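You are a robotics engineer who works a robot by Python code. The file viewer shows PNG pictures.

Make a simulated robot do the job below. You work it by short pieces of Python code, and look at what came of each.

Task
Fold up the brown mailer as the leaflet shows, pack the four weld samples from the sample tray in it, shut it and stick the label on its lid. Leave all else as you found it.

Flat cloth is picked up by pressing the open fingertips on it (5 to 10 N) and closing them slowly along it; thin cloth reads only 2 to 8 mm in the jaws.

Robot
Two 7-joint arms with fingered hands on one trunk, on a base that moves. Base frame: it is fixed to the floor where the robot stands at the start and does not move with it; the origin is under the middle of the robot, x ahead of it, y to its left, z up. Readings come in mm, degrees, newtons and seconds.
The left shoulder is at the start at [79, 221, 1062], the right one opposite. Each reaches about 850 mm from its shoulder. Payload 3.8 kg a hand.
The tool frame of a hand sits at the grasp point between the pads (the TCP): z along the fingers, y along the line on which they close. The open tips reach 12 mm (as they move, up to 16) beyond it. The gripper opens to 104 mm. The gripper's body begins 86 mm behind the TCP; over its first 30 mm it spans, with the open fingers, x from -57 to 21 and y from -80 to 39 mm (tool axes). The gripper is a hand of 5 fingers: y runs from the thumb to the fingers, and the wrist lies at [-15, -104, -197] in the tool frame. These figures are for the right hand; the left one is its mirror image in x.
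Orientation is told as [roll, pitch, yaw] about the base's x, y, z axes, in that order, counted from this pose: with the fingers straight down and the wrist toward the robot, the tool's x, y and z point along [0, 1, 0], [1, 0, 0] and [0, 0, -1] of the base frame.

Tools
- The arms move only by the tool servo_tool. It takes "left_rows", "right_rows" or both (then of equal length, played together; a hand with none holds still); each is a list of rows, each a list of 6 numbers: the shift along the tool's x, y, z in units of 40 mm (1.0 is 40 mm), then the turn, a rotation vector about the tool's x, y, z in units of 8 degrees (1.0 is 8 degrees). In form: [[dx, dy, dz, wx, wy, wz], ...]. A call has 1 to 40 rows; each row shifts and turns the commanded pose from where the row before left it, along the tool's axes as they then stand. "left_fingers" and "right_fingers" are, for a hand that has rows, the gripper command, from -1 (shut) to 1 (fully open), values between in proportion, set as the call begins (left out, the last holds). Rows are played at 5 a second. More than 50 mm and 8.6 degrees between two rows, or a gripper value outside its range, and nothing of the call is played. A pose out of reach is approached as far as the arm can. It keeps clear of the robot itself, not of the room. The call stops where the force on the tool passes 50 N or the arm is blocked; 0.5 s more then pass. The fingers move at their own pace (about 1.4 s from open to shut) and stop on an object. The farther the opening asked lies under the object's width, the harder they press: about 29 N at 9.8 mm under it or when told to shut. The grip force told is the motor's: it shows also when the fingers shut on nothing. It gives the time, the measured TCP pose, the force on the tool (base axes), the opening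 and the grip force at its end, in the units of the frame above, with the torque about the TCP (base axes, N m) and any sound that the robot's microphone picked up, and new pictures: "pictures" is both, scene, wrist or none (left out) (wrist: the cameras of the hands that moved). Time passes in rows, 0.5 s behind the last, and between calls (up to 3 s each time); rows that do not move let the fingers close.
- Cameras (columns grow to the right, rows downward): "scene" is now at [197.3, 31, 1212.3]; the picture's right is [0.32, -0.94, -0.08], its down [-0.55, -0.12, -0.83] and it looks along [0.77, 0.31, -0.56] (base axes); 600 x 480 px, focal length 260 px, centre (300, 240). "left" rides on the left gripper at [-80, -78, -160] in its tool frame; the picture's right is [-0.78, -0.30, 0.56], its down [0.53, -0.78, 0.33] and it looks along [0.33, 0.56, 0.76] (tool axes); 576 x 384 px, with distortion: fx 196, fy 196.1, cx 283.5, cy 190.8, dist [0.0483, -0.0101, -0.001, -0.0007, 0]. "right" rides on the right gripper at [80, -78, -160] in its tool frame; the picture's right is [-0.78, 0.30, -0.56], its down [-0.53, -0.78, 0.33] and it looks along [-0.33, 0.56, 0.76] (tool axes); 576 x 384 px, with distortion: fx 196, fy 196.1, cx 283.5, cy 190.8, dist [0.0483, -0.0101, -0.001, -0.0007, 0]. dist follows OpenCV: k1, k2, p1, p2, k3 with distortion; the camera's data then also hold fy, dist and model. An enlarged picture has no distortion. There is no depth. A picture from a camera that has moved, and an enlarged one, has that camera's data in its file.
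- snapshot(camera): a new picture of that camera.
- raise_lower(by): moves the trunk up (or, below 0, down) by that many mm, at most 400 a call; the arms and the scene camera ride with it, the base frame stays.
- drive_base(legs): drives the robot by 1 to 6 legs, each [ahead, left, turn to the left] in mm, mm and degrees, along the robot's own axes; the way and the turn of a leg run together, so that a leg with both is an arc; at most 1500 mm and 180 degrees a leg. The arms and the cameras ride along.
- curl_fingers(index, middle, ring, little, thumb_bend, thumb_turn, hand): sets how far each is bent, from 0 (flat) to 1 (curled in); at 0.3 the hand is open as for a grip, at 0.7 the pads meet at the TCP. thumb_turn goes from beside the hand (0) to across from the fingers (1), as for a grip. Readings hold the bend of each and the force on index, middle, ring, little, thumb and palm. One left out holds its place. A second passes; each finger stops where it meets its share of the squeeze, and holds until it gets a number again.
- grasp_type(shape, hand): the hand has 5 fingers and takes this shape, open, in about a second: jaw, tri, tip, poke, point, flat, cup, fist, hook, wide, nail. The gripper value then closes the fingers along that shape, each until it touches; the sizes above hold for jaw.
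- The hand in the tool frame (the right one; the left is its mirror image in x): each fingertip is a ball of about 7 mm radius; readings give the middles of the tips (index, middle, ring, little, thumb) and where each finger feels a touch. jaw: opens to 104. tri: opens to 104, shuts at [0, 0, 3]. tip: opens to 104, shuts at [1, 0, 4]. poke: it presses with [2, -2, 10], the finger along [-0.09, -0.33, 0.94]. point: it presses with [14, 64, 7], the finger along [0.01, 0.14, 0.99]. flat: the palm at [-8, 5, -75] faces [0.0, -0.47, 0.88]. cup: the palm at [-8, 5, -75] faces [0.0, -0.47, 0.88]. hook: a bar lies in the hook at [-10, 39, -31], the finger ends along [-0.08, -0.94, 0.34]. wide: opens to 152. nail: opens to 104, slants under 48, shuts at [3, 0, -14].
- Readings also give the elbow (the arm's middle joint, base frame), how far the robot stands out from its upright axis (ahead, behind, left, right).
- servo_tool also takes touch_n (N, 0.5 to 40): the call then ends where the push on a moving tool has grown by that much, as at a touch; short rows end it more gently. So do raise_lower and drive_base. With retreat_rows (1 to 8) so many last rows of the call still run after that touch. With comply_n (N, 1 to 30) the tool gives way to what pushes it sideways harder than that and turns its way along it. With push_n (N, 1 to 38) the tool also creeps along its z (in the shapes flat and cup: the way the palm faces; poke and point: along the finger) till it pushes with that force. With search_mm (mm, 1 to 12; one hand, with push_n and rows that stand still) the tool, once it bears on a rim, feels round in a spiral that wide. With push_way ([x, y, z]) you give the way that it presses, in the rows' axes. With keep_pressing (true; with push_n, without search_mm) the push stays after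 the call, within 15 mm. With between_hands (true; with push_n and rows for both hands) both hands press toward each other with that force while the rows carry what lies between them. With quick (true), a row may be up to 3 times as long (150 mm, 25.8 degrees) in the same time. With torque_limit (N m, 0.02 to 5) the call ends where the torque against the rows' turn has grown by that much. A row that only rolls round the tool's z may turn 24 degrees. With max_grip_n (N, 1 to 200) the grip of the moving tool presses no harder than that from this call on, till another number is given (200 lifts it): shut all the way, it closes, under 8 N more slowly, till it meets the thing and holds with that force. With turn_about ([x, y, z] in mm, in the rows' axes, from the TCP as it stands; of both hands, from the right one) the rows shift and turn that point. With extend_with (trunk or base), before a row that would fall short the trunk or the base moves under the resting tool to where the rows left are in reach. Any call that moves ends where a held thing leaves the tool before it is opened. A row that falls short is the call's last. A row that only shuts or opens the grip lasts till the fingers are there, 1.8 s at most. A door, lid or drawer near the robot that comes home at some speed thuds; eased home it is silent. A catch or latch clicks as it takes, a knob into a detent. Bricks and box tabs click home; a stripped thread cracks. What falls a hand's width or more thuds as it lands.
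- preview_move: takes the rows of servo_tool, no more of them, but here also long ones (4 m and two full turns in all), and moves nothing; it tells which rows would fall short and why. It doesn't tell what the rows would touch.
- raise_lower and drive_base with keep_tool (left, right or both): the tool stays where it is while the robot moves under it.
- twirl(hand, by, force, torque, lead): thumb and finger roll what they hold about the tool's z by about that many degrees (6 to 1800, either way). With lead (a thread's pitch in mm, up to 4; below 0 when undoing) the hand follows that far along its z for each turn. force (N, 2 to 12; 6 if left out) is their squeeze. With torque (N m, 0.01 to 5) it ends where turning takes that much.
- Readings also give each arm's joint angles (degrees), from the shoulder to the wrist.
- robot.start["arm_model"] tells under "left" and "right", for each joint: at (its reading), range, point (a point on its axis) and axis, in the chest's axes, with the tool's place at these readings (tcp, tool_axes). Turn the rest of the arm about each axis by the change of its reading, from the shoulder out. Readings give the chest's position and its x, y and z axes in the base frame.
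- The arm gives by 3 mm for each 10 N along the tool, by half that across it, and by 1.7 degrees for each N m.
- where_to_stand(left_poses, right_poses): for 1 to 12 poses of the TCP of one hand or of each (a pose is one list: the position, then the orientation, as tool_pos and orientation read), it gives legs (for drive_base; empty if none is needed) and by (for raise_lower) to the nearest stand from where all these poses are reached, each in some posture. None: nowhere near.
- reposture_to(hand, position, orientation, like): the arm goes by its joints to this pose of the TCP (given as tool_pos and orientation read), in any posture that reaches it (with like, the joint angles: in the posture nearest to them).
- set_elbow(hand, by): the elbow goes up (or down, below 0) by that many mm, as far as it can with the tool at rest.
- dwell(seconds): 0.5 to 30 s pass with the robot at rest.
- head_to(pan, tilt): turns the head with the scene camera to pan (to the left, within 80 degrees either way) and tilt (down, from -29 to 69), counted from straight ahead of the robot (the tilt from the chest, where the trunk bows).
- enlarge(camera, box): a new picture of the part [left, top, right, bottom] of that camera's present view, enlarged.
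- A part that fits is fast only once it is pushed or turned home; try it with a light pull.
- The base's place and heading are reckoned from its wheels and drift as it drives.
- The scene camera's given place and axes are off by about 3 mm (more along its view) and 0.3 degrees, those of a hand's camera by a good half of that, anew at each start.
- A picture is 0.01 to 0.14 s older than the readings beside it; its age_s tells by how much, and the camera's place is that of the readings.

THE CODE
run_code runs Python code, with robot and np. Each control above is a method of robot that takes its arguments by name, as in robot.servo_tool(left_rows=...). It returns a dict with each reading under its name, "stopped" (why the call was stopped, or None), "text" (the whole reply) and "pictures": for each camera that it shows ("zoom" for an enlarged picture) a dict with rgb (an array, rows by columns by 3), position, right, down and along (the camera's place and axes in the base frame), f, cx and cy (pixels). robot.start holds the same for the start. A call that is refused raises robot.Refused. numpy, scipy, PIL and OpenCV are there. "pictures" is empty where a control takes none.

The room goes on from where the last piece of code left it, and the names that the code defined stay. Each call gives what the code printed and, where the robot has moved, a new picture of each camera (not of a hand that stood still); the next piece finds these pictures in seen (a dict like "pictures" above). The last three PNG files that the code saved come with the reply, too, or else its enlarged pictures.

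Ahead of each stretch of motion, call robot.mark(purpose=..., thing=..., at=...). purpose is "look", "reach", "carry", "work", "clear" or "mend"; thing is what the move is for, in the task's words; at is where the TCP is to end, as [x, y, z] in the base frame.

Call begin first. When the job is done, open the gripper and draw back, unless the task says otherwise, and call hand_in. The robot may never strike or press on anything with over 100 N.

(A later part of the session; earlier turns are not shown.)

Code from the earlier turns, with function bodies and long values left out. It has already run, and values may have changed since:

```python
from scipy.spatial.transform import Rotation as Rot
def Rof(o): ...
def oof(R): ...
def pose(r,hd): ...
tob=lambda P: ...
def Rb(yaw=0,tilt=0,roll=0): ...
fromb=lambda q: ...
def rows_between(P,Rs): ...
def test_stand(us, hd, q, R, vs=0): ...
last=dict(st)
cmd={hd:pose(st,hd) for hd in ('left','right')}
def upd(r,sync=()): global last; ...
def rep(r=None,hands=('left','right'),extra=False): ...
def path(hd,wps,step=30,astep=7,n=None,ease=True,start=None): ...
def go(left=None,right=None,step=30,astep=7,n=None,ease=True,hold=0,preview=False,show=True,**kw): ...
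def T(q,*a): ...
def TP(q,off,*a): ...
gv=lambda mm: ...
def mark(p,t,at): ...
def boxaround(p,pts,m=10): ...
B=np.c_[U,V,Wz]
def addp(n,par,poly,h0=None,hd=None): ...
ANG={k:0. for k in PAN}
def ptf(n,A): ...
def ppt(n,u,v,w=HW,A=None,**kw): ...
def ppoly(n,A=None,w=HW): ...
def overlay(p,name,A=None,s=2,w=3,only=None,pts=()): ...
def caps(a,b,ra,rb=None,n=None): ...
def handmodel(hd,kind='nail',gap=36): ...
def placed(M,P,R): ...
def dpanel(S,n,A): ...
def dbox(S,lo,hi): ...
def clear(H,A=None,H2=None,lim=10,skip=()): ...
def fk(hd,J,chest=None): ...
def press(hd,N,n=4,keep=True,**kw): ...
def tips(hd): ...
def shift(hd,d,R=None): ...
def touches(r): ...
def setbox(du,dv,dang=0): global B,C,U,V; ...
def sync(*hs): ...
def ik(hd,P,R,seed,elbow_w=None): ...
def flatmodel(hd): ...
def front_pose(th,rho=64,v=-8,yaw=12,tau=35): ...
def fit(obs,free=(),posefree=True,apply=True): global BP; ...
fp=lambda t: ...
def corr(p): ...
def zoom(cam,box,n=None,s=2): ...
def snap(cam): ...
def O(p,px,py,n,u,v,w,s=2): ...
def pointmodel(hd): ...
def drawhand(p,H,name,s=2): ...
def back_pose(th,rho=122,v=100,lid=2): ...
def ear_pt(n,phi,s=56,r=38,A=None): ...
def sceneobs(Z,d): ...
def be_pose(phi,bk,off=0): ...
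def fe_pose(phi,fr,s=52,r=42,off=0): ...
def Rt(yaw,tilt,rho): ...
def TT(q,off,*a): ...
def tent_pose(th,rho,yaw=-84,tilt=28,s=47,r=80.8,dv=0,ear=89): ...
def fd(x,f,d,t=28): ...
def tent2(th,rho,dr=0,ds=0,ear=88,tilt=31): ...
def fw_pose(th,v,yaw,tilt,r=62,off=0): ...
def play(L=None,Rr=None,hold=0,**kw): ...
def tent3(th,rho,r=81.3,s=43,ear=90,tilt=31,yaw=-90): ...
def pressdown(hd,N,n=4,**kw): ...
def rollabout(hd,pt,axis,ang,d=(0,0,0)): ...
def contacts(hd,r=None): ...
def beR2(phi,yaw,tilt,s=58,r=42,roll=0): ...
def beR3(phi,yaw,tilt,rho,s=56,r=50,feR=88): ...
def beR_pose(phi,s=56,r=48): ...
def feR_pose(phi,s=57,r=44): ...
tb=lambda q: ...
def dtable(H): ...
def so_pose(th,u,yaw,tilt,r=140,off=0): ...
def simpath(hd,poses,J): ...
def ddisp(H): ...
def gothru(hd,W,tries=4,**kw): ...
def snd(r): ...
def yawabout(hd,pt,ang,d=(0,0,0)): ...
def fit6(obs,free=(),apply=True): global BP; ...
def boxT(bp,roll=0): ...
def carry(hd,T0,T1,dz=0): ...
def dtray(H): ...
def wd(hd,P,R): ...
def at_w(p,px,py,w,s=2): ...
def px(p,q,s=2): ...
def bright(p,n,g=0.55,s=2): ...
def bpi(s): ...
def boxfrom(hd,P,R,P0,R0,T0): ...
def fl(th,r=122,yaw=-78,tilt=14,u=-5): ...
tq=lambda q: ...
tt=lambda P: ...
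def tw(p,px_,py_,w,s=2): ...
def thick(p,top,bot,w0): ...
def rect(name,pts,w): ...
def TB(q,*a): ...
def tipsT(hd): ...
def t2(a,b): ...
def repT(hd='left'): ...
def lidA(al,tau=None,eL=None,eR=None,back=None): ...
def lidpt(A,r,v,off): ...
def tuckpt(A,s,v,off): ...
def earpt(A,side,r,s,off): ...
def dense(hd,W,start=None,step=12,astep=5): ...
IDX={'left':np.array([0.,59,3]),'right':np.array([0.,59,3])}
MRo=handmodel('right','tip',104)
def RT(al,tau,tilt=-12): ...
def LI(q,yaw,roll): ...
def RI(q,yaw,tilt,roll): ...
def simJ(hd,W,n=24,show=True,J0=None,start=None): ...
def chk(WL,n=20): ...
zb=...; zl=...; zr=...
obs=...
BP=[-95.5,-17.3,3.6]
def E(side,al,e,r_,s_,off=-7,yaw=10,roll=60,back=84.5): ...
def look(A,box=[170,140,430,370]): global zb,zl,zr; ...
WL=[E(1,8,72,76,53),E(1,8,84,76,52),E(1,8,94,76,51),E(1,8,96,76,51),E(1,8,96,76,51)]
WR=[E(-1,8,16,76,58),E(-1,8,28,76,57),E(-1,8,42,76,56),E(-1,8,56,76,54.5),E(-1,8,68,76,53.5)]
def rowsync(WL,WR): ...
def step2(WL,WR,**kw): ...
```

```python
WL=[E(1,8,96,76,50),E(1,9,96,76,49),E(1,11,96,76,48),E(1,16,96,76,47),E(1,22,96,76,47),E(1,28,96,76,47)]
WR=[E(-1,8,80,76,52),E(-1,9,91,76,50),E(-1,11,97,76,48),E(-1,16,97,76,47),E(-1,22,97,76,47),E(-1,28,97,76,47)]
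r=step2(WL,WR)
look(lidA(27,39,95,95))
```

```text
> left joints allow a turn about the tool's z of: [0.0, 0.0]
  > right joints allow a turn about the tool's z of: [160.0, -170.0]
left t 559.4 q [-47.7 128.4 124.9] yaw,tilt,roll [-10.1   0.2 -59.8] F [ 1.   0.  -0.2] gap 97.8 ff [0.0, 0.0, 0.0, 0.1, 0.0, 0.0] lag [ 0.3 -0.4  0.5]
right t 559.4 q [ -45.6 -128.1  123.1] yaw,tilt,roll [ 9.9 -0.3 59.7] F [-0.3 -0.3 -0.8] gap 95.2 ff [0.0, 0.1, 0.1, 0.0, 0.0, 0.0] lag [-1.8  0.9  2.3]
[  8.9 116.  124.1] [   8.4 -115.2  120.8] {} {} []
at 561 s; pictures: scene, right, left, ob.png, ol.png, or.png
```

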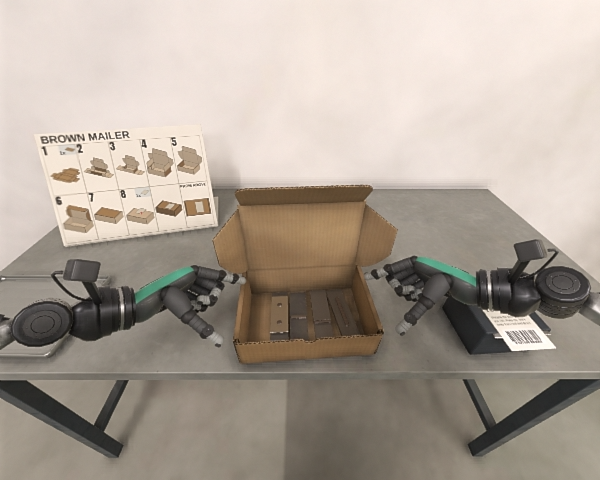

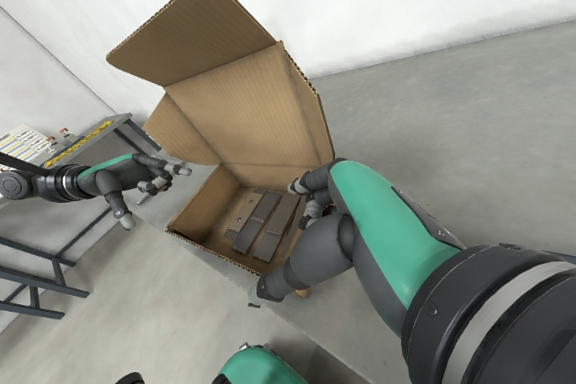

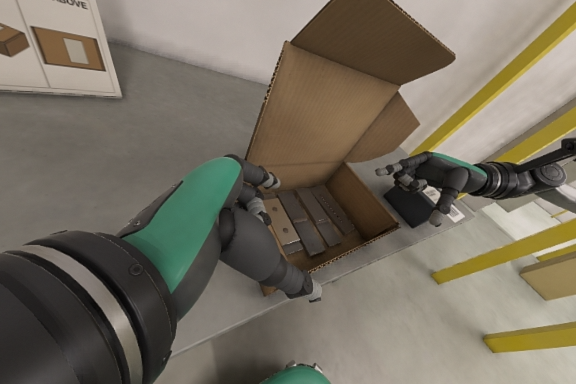

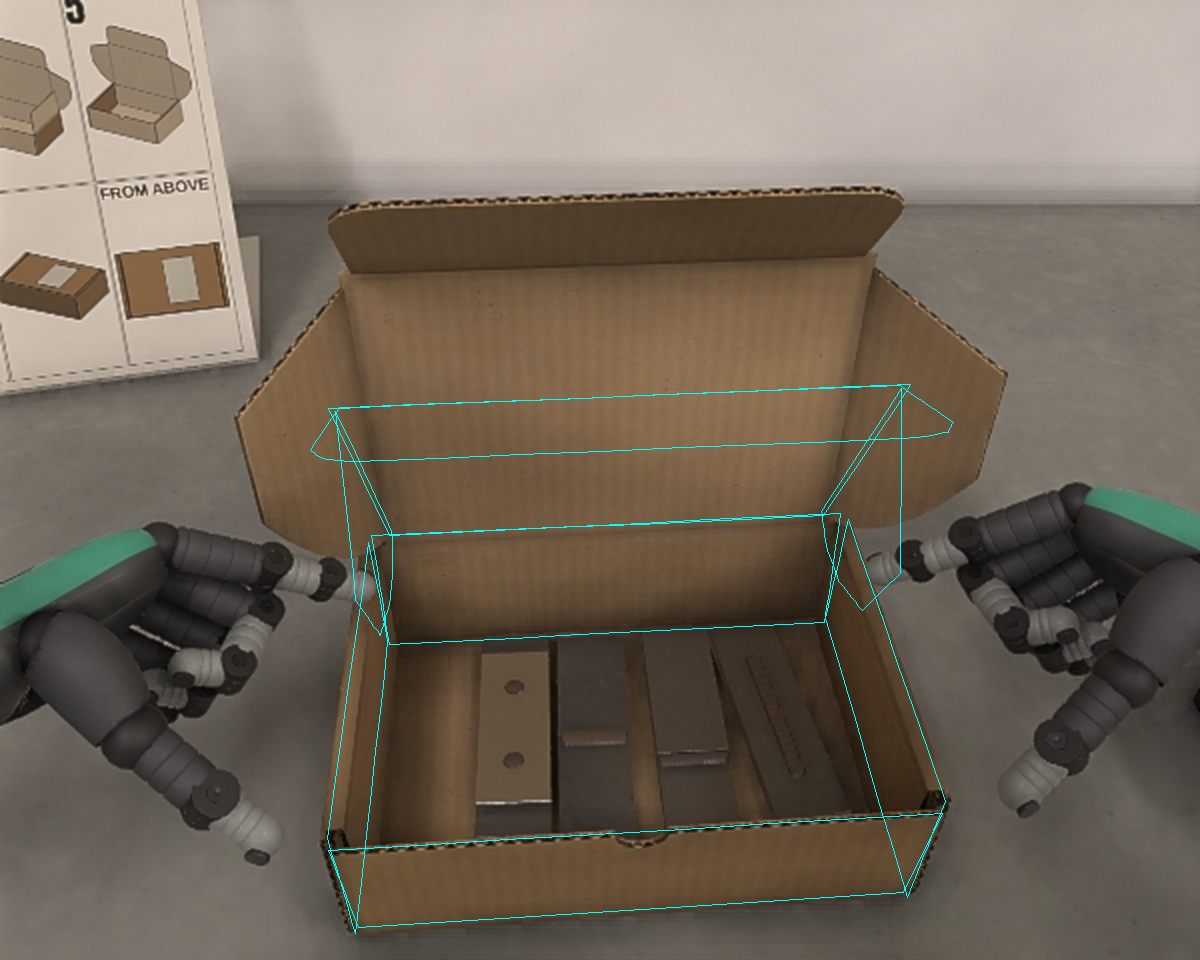

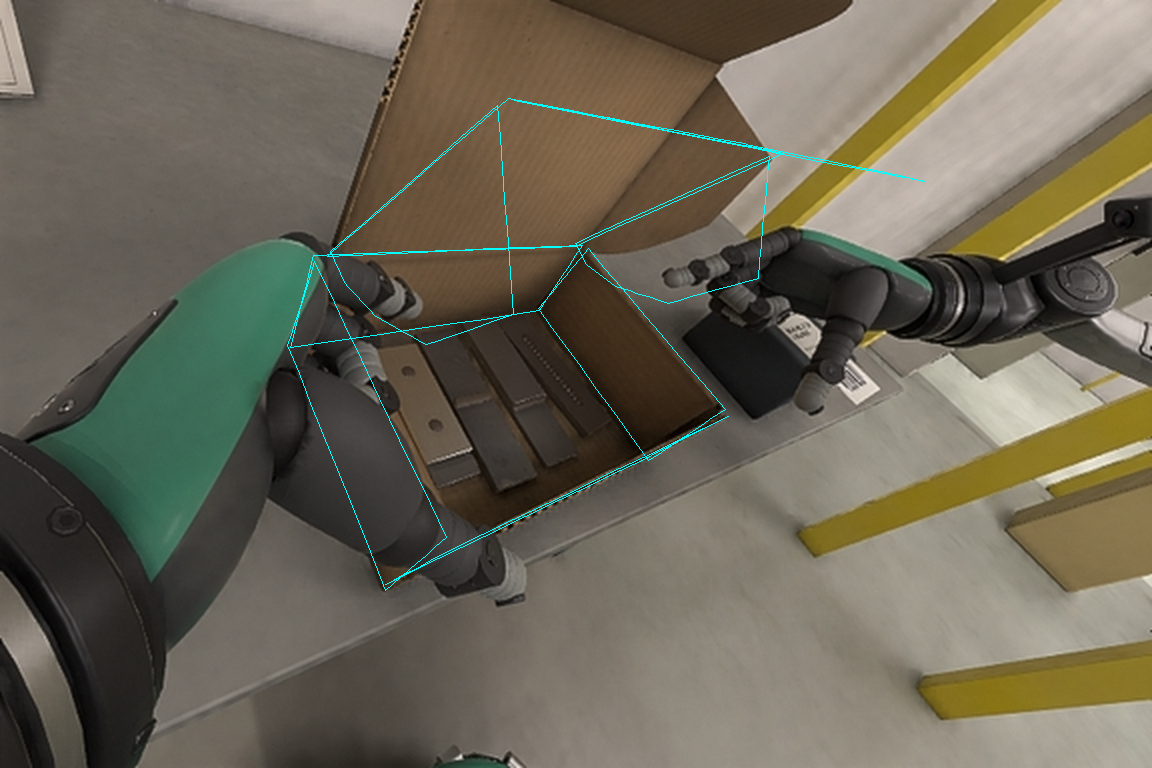

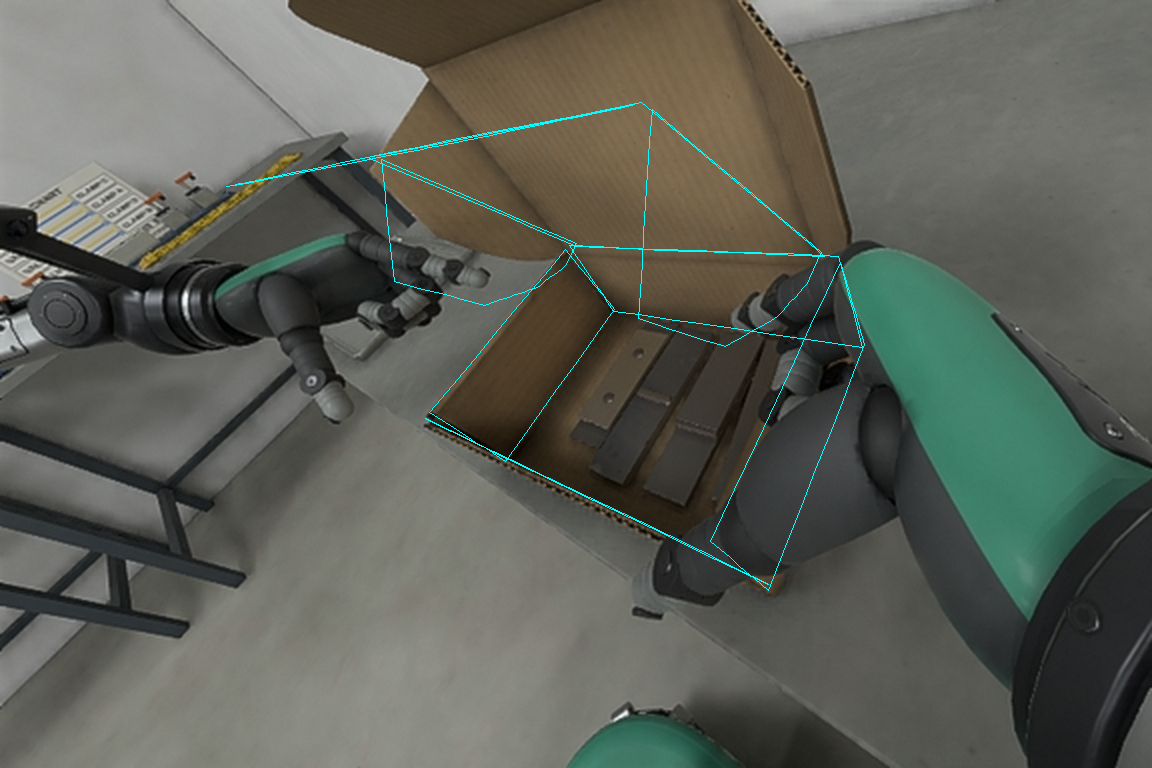

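```python
obs=[(zb,368,201,2,'tuck',388.3,91.4,1.5),(zb,868,188,2,'tuck',388.3,-91.4,1.5),
(zb,340,271,2,'lid',316.3,113.2,1.5),(zb,877,253,2,'lid',316.3,-113.2,1.5),(zl,722,63,2,'lid',316.3,-113.2,1.5),(zr,427,66,2,'lid',316.3,113.2,1.5),
(zb,236,418,2,'leL',287,182.7,1.5),(zb,1006,374,2,'leR',287,-182.7,1.5),(zl,381,103,2,'leL',287,182.7,1.5),(zr,808,84,2,'leR',287,-182.7,1.5),(zr,370,166,2,'leL',287,182.7,1.5),(zl,770,153,2,'leR',287,-182.7,1.5),
(zb,350,933,2,'base',-80.4,124.6,0),(zb,912,896,2,'base',-80.4,-124.6,0)]
ANG.update(leL=55,leR=50,lid=5)
fit(obs,free=('lid','tuck','leL','leR'),apply=True); print(ANG)
TH=np.array([0,-31.5,3.])
def rotl(al): return Rot.from_rotvec(B@np.array([0,-1.,0])*np.radians(al)).as_matrix()
def S(al,e,r_=105,s_=52,off=-7,k=1.0,yaw=-20,roll=-60,back=84.5):
    A=lidA(al,40,e,e,back); R=rotl(k*al)@Rt(yaw,0,roll)
    return (fromb(earpt(A,1,r_,s_,off))-R@TH,R)
M49=handmodel('left','tip',49)
for al,e,s_ in [(0,57,56),(3,75,54),(4,95,52),(20,95,52),(35,95,52),(50,93,52)]:
    A=lidA(al,40,e,e); P=S(al,e,s_=s_); H=placed(M49,*P)
    print(al,e,tob(P[0]).round(),wd('left',*P),'index',tob(P[0]+P[1]@np.array([0,31.5,4])).round(),clear(H,A,lim=10))
```

```text
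pose [-95.9 -17.4   3.8] {'lid': np.float64(6.8), 'tuck': np.float64(37.7), 'leL': np.float64(56.2), 'leR': np.float64(45.2)} res [1.2 0.8 1.2 2.4 0.4 0.8 0.9 0.5 1.5 1.5 2.  2.6 1.6 1.1]
{'base': 0.0, 'front': np.float64(84.51086636479016), 'back': np.float64(84.50170118783983), 'lid': np.float64(6.793179836927629), 'tuck': np.float64(37.67583285316631), 'feL': 90, 'beL': 90, 'leL': np.float64(56.22761962478645), 'soL': 90, 'srL': 90, 'siL': 90, 'feR': 90, 'beR': 90, 'leR': np.float64(45.1593778024414), 'soR': np.float64(88.66164172087684), 'srR': 90, 'siR': 90}
0 57 [ 75. 141. 186.] 454 index [104. 127. 184.] [(-1, 'thumb', 'leL')]
3 75 [ 63. 126. 184.] 435 index [ 91. 112. 184.] [(-1, 'thumb', 'leL'), (0, 'index', 'leL'), (0, 'index', 'lid')]
4 95 [ 59. 107. 184.] 428 index [ 87.  93. 184.] [(-2, 'index', 'lid'), (-1, 'thumb', 'leL'), (7, 'index', 'leL')]
20 95 [ 31. 107. 172.] 386 index [ 58.  93. 180.] [(-2, 'index', 'lid'), (-1, 'thumb', 'leL'), (7, 'index', 'leL')]
35 95 [  9. 107. 154.] 361 index [ 33.  93. 168.] [(-2, 'index', 'lid'), (-1, 'thumb', 'leL'), (7, 'index', 'leL')]
50 93 [ -8. 109. 131.] 357 index [ 12.  95. 151.] [(-2, 'index', 'lid'), (-1, 'thumb', 'leL'), (6, 'index', 'leL')]
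at 561 s; pictures: none, as the robot has not moved
```

```python
def TL(q,yaw,roll): return TT(q,(0,0,0),yaw,0,roll)
WL=[TL((-44,192,134),-11,-60),TL((-5,212,155),-14,-60),TL((55,205,178),-18,-60),TL((84,168,186),-20,-60),S(0,53,s_=55,off=-12)]
WR=[RI((6,-180,132),10,0,60),RI((25,-196,155),10,0,60),RI((56,-192,175),10,0,60),RI((66,-176,183),10,0,60),E(-1,0,43,105,55,-12)]
PL=path('left',WL,n=11); PR=path('right',WR,n=11)
for i in range(1,12):
    g=max(49,104-(i-1)*0.2*60)
    print(i,clear(placed(handmodel('left','tip',g),PL[0][i],PL[1][i]),lim=10),clear(placed(MRo,PR[0][i],PR[1][i]),lim=10),end=' | ')
SL=[S(0,e,s_=s_) for e,s_ in [(60,55),(69,54),(78,53),(86,52),(92,52),(96,52)]]
SR=[E(-1,a,e,105,s_) for a,e,s_ in [(1,50,55),(2,61,54),(3,72,52),(4,82,50),(4,91,48),(4,97,47)]]
TLr=[S(a,96) for a in (5,12,20,28,35,42)]; TRr=[E(-1,a,97,105,46) for a in (7,13,20,28,35,42)]
def seq(hd,W,start): 
    P=np.array([start[0]]+[w[0] for w in W]); R=np.array([start[1]]+[w[1] for w in W]); return rows_between(P,R)
rl=rows_between(*PL)+seq('left',SL,WL[-1]); rr=rows_between(*PR)+seq('right',SR,WR[-1])
t=robot.preview_move(left_rows=rl+seq('left',TLr,SL[-1]),right_rows=rr+seq('right',TRr,SR[-1]))['text']; print(t[:300]); print(np.abs(np.array(rl)).max(0),np.abs(np.array(rr)).max(0))
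o=simJ('left',WL+SL+TLr,24)
```

```text
1 [(10, 'index', 'leL')] [] | 2 [] [] | 3 [] [] | 4 [] [] | 5 [] [] | 6 [] [] | 7 [] [] | 8 [] [] | 9 [] [] | 10 [] [] | 11 [(8, 'thumb', 'leL')] [(7, 'index', 'leR')] | every row is in reach
left fingertips at the last pose, as now bent (base frame): [[607.0, 407.0, 978.0], [549.0, 459.0, 962.0], [554.0, 476.0, 956.0], [556.0, 489.0, 952.0], [517.0, 426.0, 904.0]]
right fingertips at the last pose, as now bent (base frame): [[601.0, 198.0, 924.0], [568.0, 129.0, 94
[0.3 0.6 0.6 0.2 0.  0.1] [0.3 0.4 0.4 0.  0.  0. ]
   0 [ 18.  81. -31. 130. 104. -17.  34.] 0.0 [-349.  547.  278.] 317
   4 [ 22.  95. -35. 124. 161. -21. -18.] 0.0 [-362.  554.  348.] 343
   8 [ 39.  76. -35. 106. 132. -43.   7.] 0.0 [-320.  537.  267.] 421
   12 [ 55.  59. -42.  95. 119. -51.  16.] 0.0 [-253.  494.  232.] 465
   16 [ 52.  60. -45. 106. 112. -39.  20.] 0.0 [-260.  497.  228.] 421
   20 [ 36.  66. -37. 117. 115. -24.  -3.] 0.0 [-304.  516.  221.] 375
   24 [ 12.  59. -20. 121. 121. -20. -33.] 0.0 [-350.  505.  174.] 356
at 563 s; pictures: scene
```

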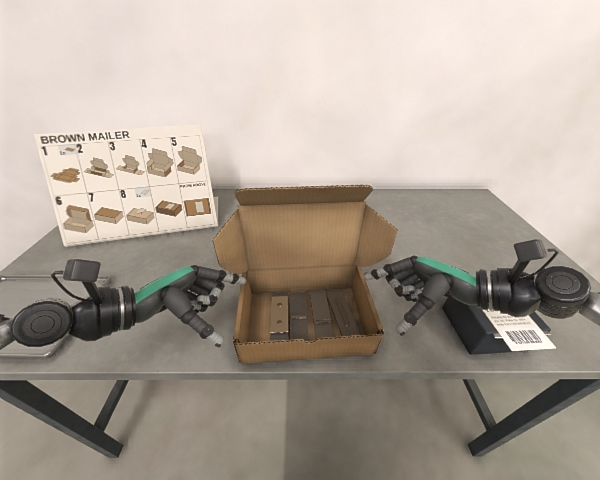

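```python
mark('mend','mailer lid flaps',SL[-1][0])
r=go(left=WL,right=WR,n=11,left_fingers=-0.06,show=False); rep(); print(tips('left')[[0,4]],tips('right')[0],last['left_fingertips'],last['right_fingertips'][0])
look(ANG)
```

```text
> left joints allow a turn about the tool's z of: [100.0, -140.0]
  > right joints allow a turn about the tool's z of: [160.0, -110.0]
left t 566.3 q [ 79.  148.  184.4] yaw,tilt,roll [-19.9   0.2 -59.8] F [ 0.7 -0.5 -0.6] gap 46.9 ff [0.1, 0.0, 0.1, 0.0, 0.1, 0.0] lag [ 2.7 -0.4  1.2]
right t 566.3 q [   1.8 -175.   183.1] yaw,tilt,roll [ 9.7 -0.2 59.7] F [ 0.6 -0.3  0.7] gap 95.2 ff [0.0, 0.1, 0.0, 0.0, 0.1, 0.0] lag [-0.3  0.6  2.5]
[[106.  133.3 182.8]
 [ 48.8 156.4 182.6]] [  53.6 -163.   181. ] [[-0.8, 30.4, 4.8], [9.0, -4.6, -47.1], [25.4, -6.8, -55.4], [36.0, -8.4, -62.2], [0.3, -31.3, 2.9]] [-0.1, 53.1, 3.7]
at 568 s; pictures: scene, right, left, ob.png, ol.png, or.png
```

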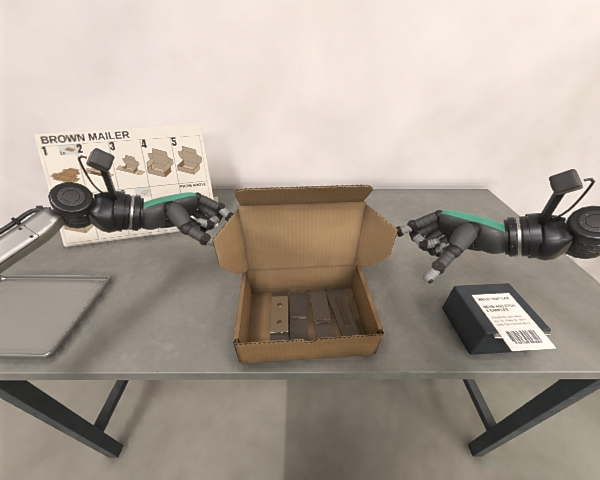

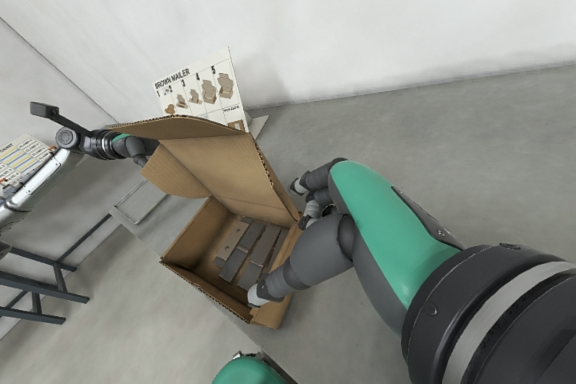

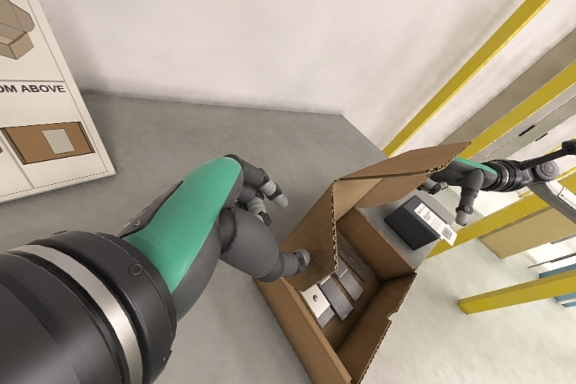

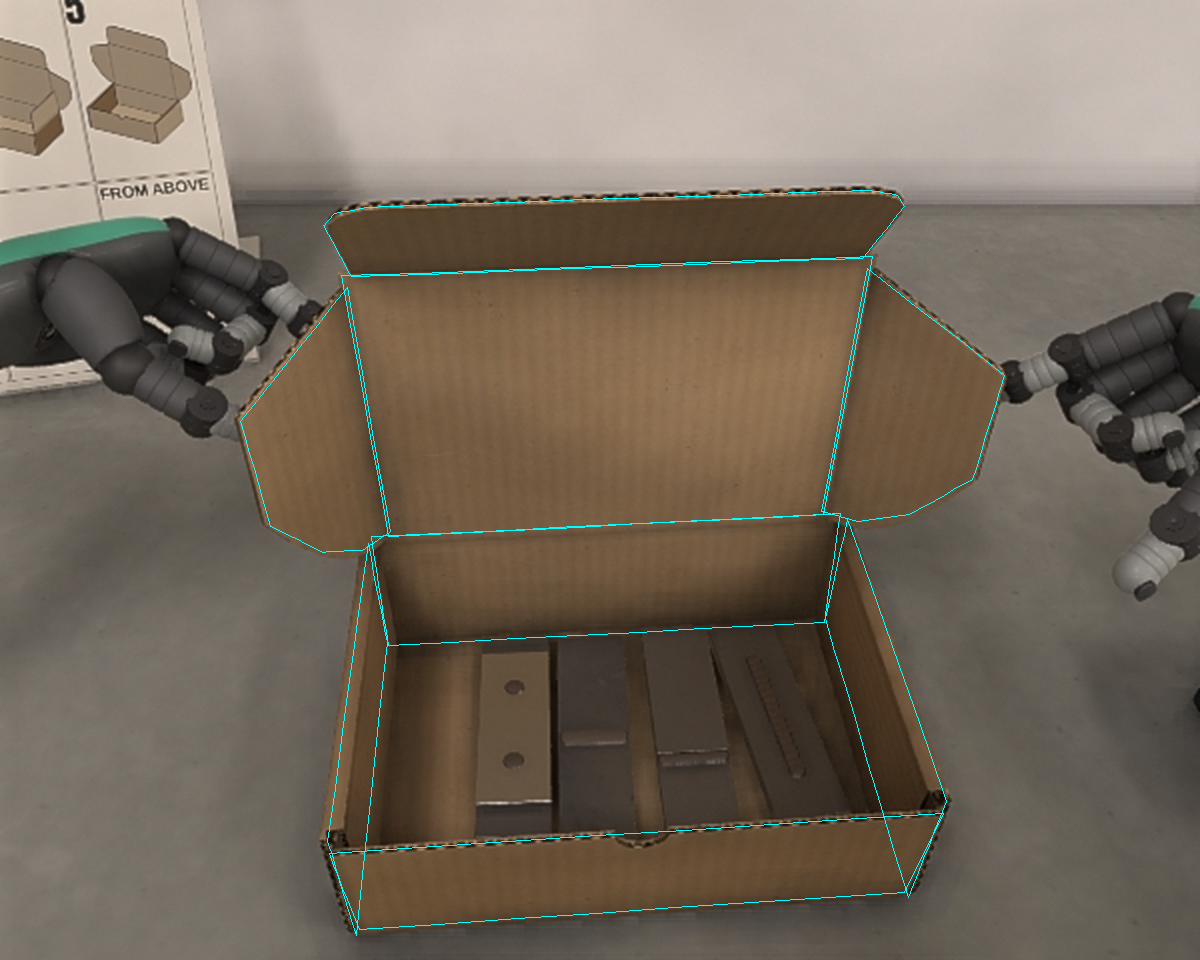

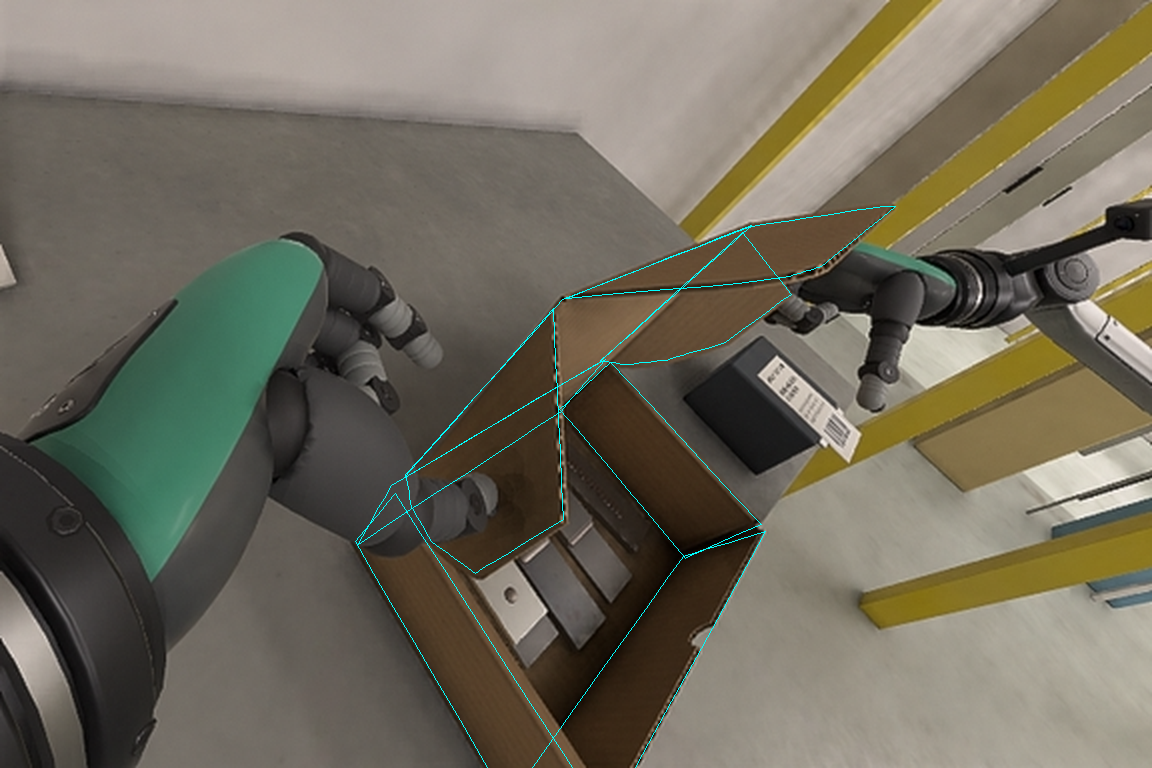

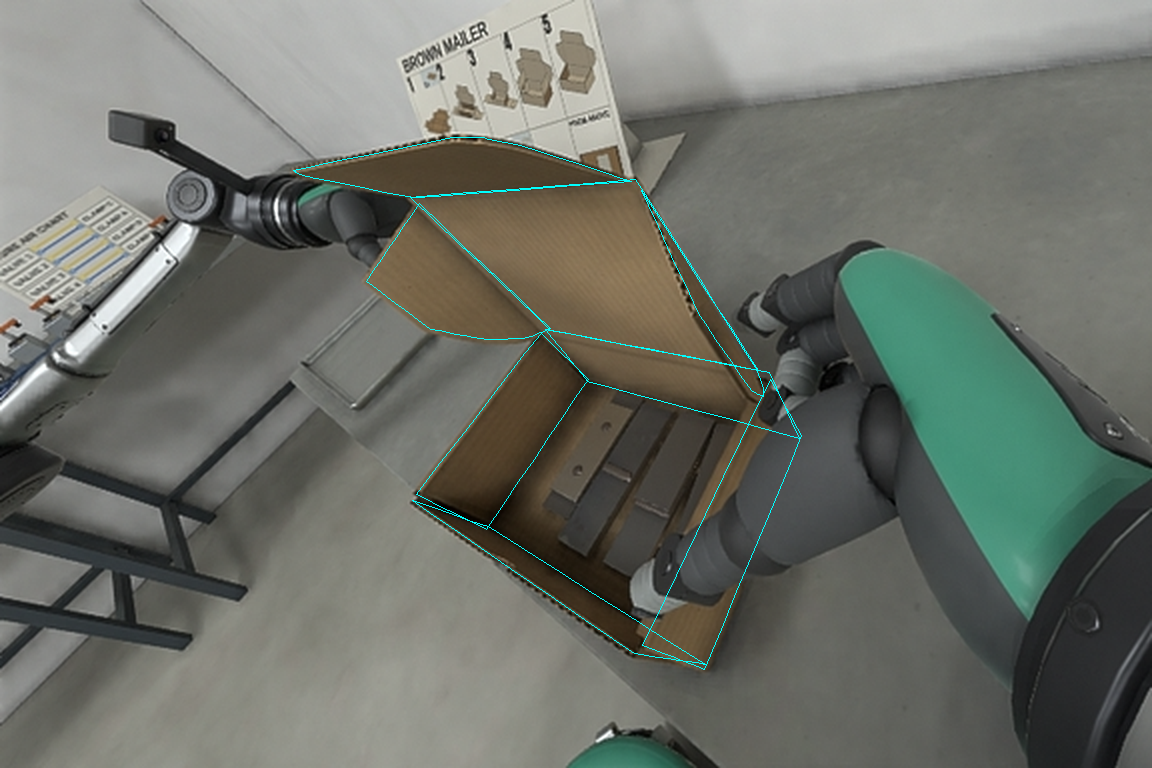

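```python
IDX['right']=np.array([0,52.,4])
mark('work','mailer lid flaps',SL[-1][0])
SR=[E(-1,a,e,105,s_) for a,e,s_ in [(1,50,54),(2,61,53),(3,72,51),(3,82,49),(3,91,47),(3,96,46)]]
r=step2(SL,SR); print(tips('left')[4],last['left_fingertips'],last['right_fingertips'][0])
look(lidA(2,38,94,94))
```

```text
> left joints allow a turn about the tool's z of: [110.0, -150.0]
  > right joints allow a turn about the tool's z of: [180.0, -140.0]
left t 570.0 q [ 65.6 107.1 183.8] yaw,tilt,roll [-20.    0.2 -59.8] F [-0.5  1.3  0. ] gap 50.1 ff [0.0, 0.1, 0.0, 0.0, 1.9, 0.0] lag [ 0.4 -0.7  1.8]
right t 570.0 q [ -13.9 -129.8  182.5] yaw,tilt,roll [ 9.5 -0.1 60.2] F [ 0.8 -2.9 -1.3] gap 102.3 ff [3.0, 0.0, 0.0, 0.0, 0.0, 0.0] lag [-0.7  2.   1. ]
[ 92.6  92.5 182.2] [  42.9 -119.1  180.9] {'thumb': array([ 33.1, 110.4, 183. ])} {'index': array([  48.2, -112.9,  182.1])} []
[ 34.5 116.  183.2] [[-0.8, 30.4, 4.8], [9.0, -4.6, -47.1], [25.4, -6.8, -55.4], [36.0, -8.4, -62.2], [-0.7, -32.2, 2.2]] [-0.7, 57.8, 1.8]
at 570 s; pictures: scene, right, left, ob.png, ol.png, or.png
```

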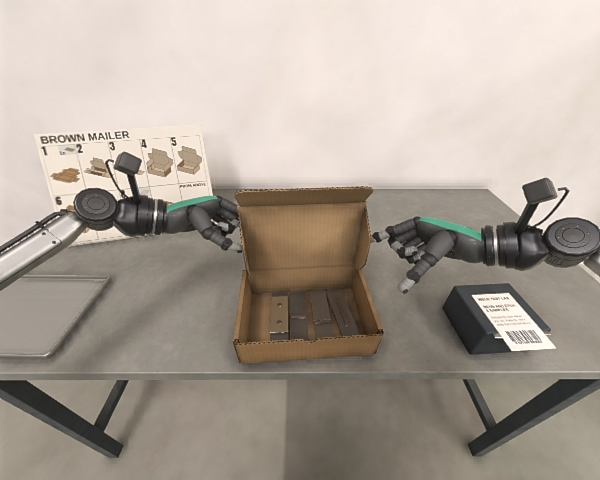

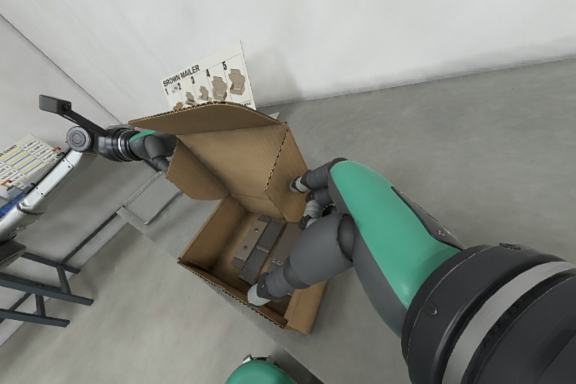

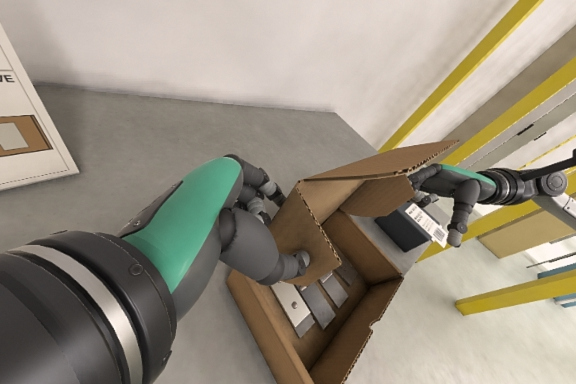

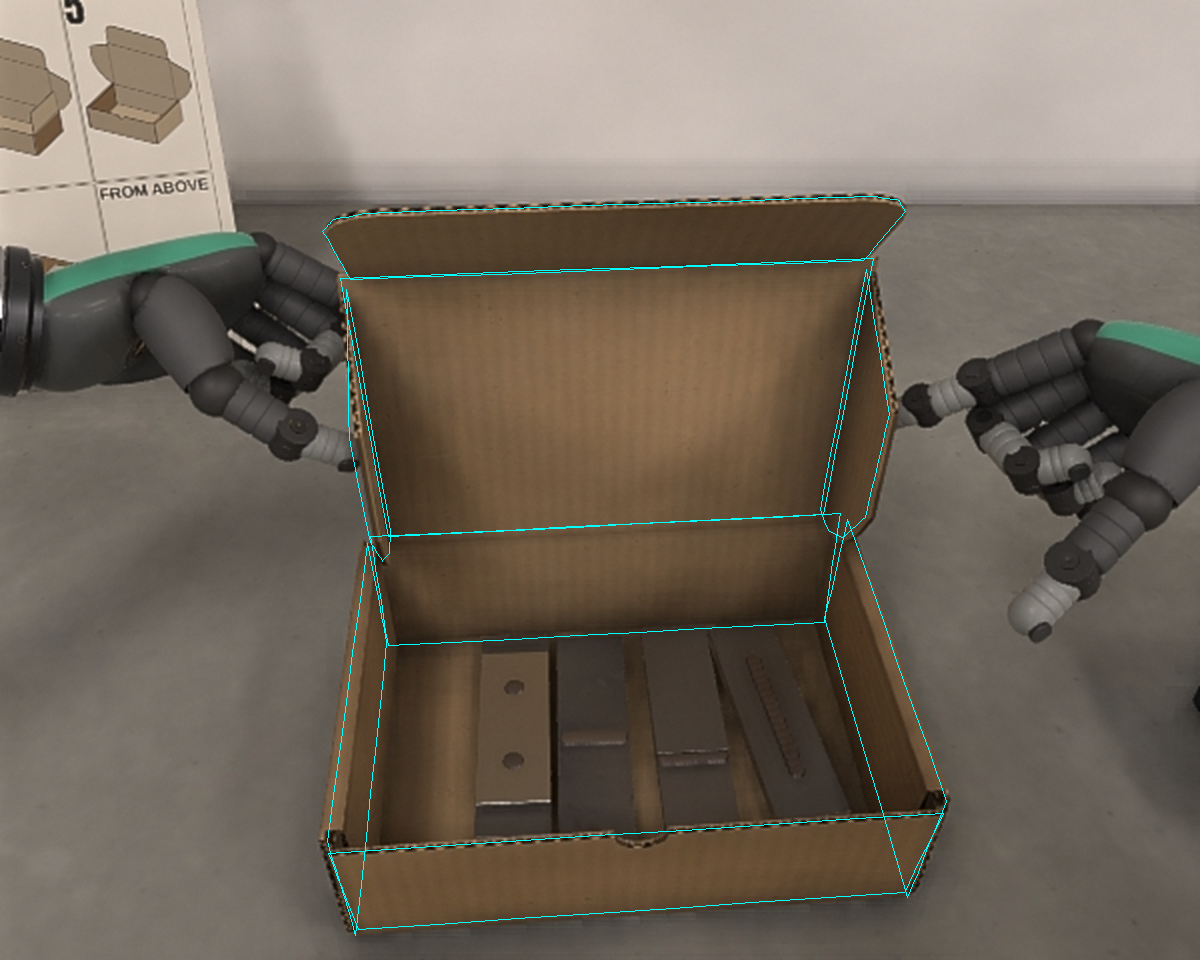

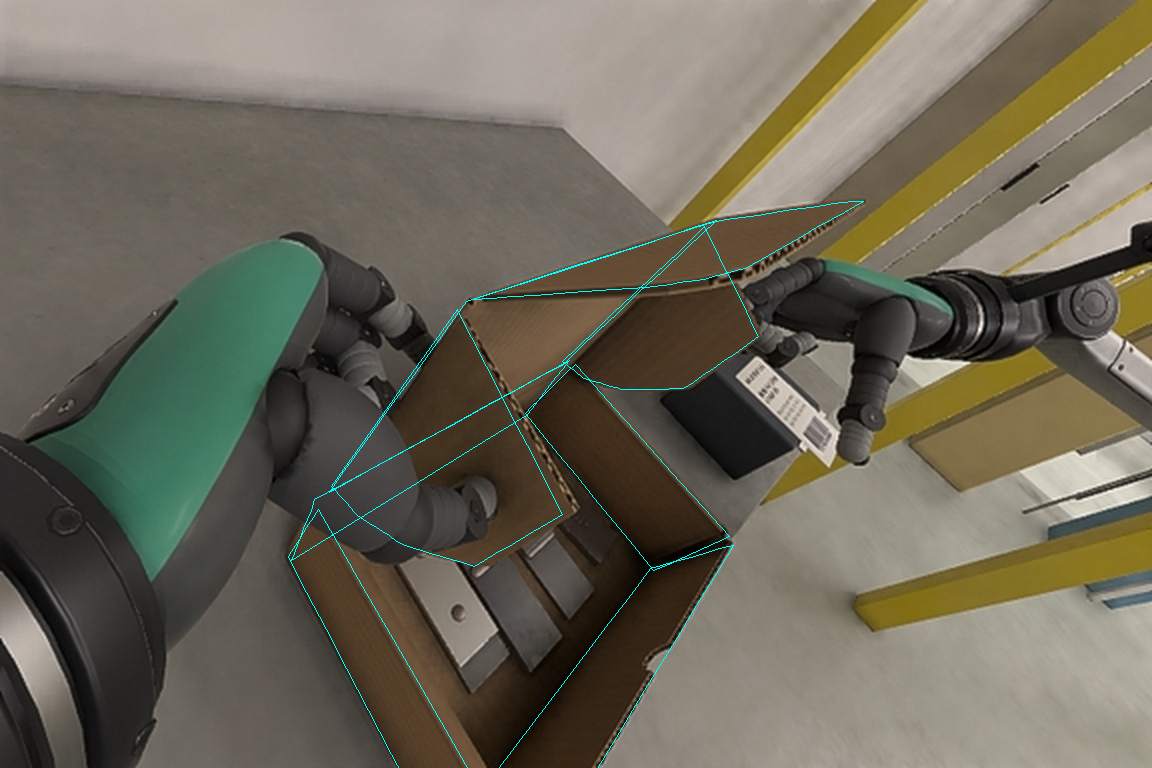

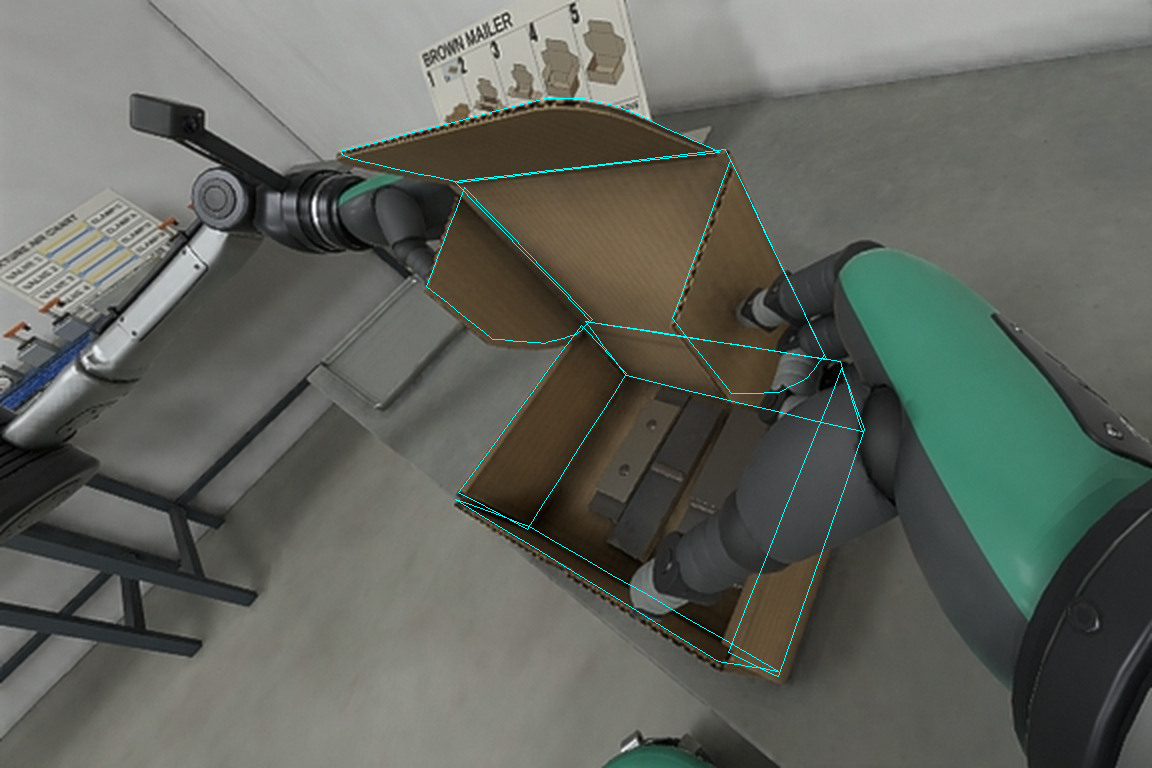

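```python
IDX['right']=np.array([0,55.,3])
TLr=[S(a,95) for a in (5,11,18,26,34,41,46)]; TRr=[E(-1,a,97.5,105,44) for a in (5,10,17,25,33,40,45)]
mark('work','mailer lid',TLr[-1][0])
r=step2(TLr,TRr); print(tips('left')[4],last['left_fingertips'],last['right_fingertips'][0])
look(lidA(45,38,94,94))
```

```text
> left joints allow a turn about the tool's z of: [170.0, -10.0]
  > right joints allow a turn about the tool's z of: [0.0, -180.0]
left t 571.9 q [ -3.2 108.2 137.6] yaw,tilt,roll [-27.7  42.9 -40.1] F [0.  0.5 2.9] gap 43.6 ff [1.8, 0.1, 0.0, 0.0, 1.4, 0.0] lag [-0.7 -0.9 -0.3]
right t 571.9 q [ -71.  -125.8  122.5] yaw,tilt,roll [ 9.6 -0.  60.2] F [-0.5 -2.3  1. ] gap 97.4 ff [2.7, 0.0, 0.0, 0.1, 0.0, 0.0] lag [-0.5 -0.7  0.8]
[ 16.9  95.  155.6] [ -14.2 -115.   121. ] {'index': array([ 13.6,  95.2, 152.7]), 'thumb': array([-19.2, 108.8, 117.6])} {'index': array([  -8. , -107.3,  122.5])} []
[-19.9 115.2 117.9] [[0.3, 29.8, 3.9], [8.8, -3.8, -52.9], [25.0, -7.0, -61.1], [36.2, -8.0, -66.8], [0.2, -26.6, 2.7]] [-0.7, 57.8, 1.8]
at 574 s; pictures: scene, right, left, ob.png, ol.png, or.png
```

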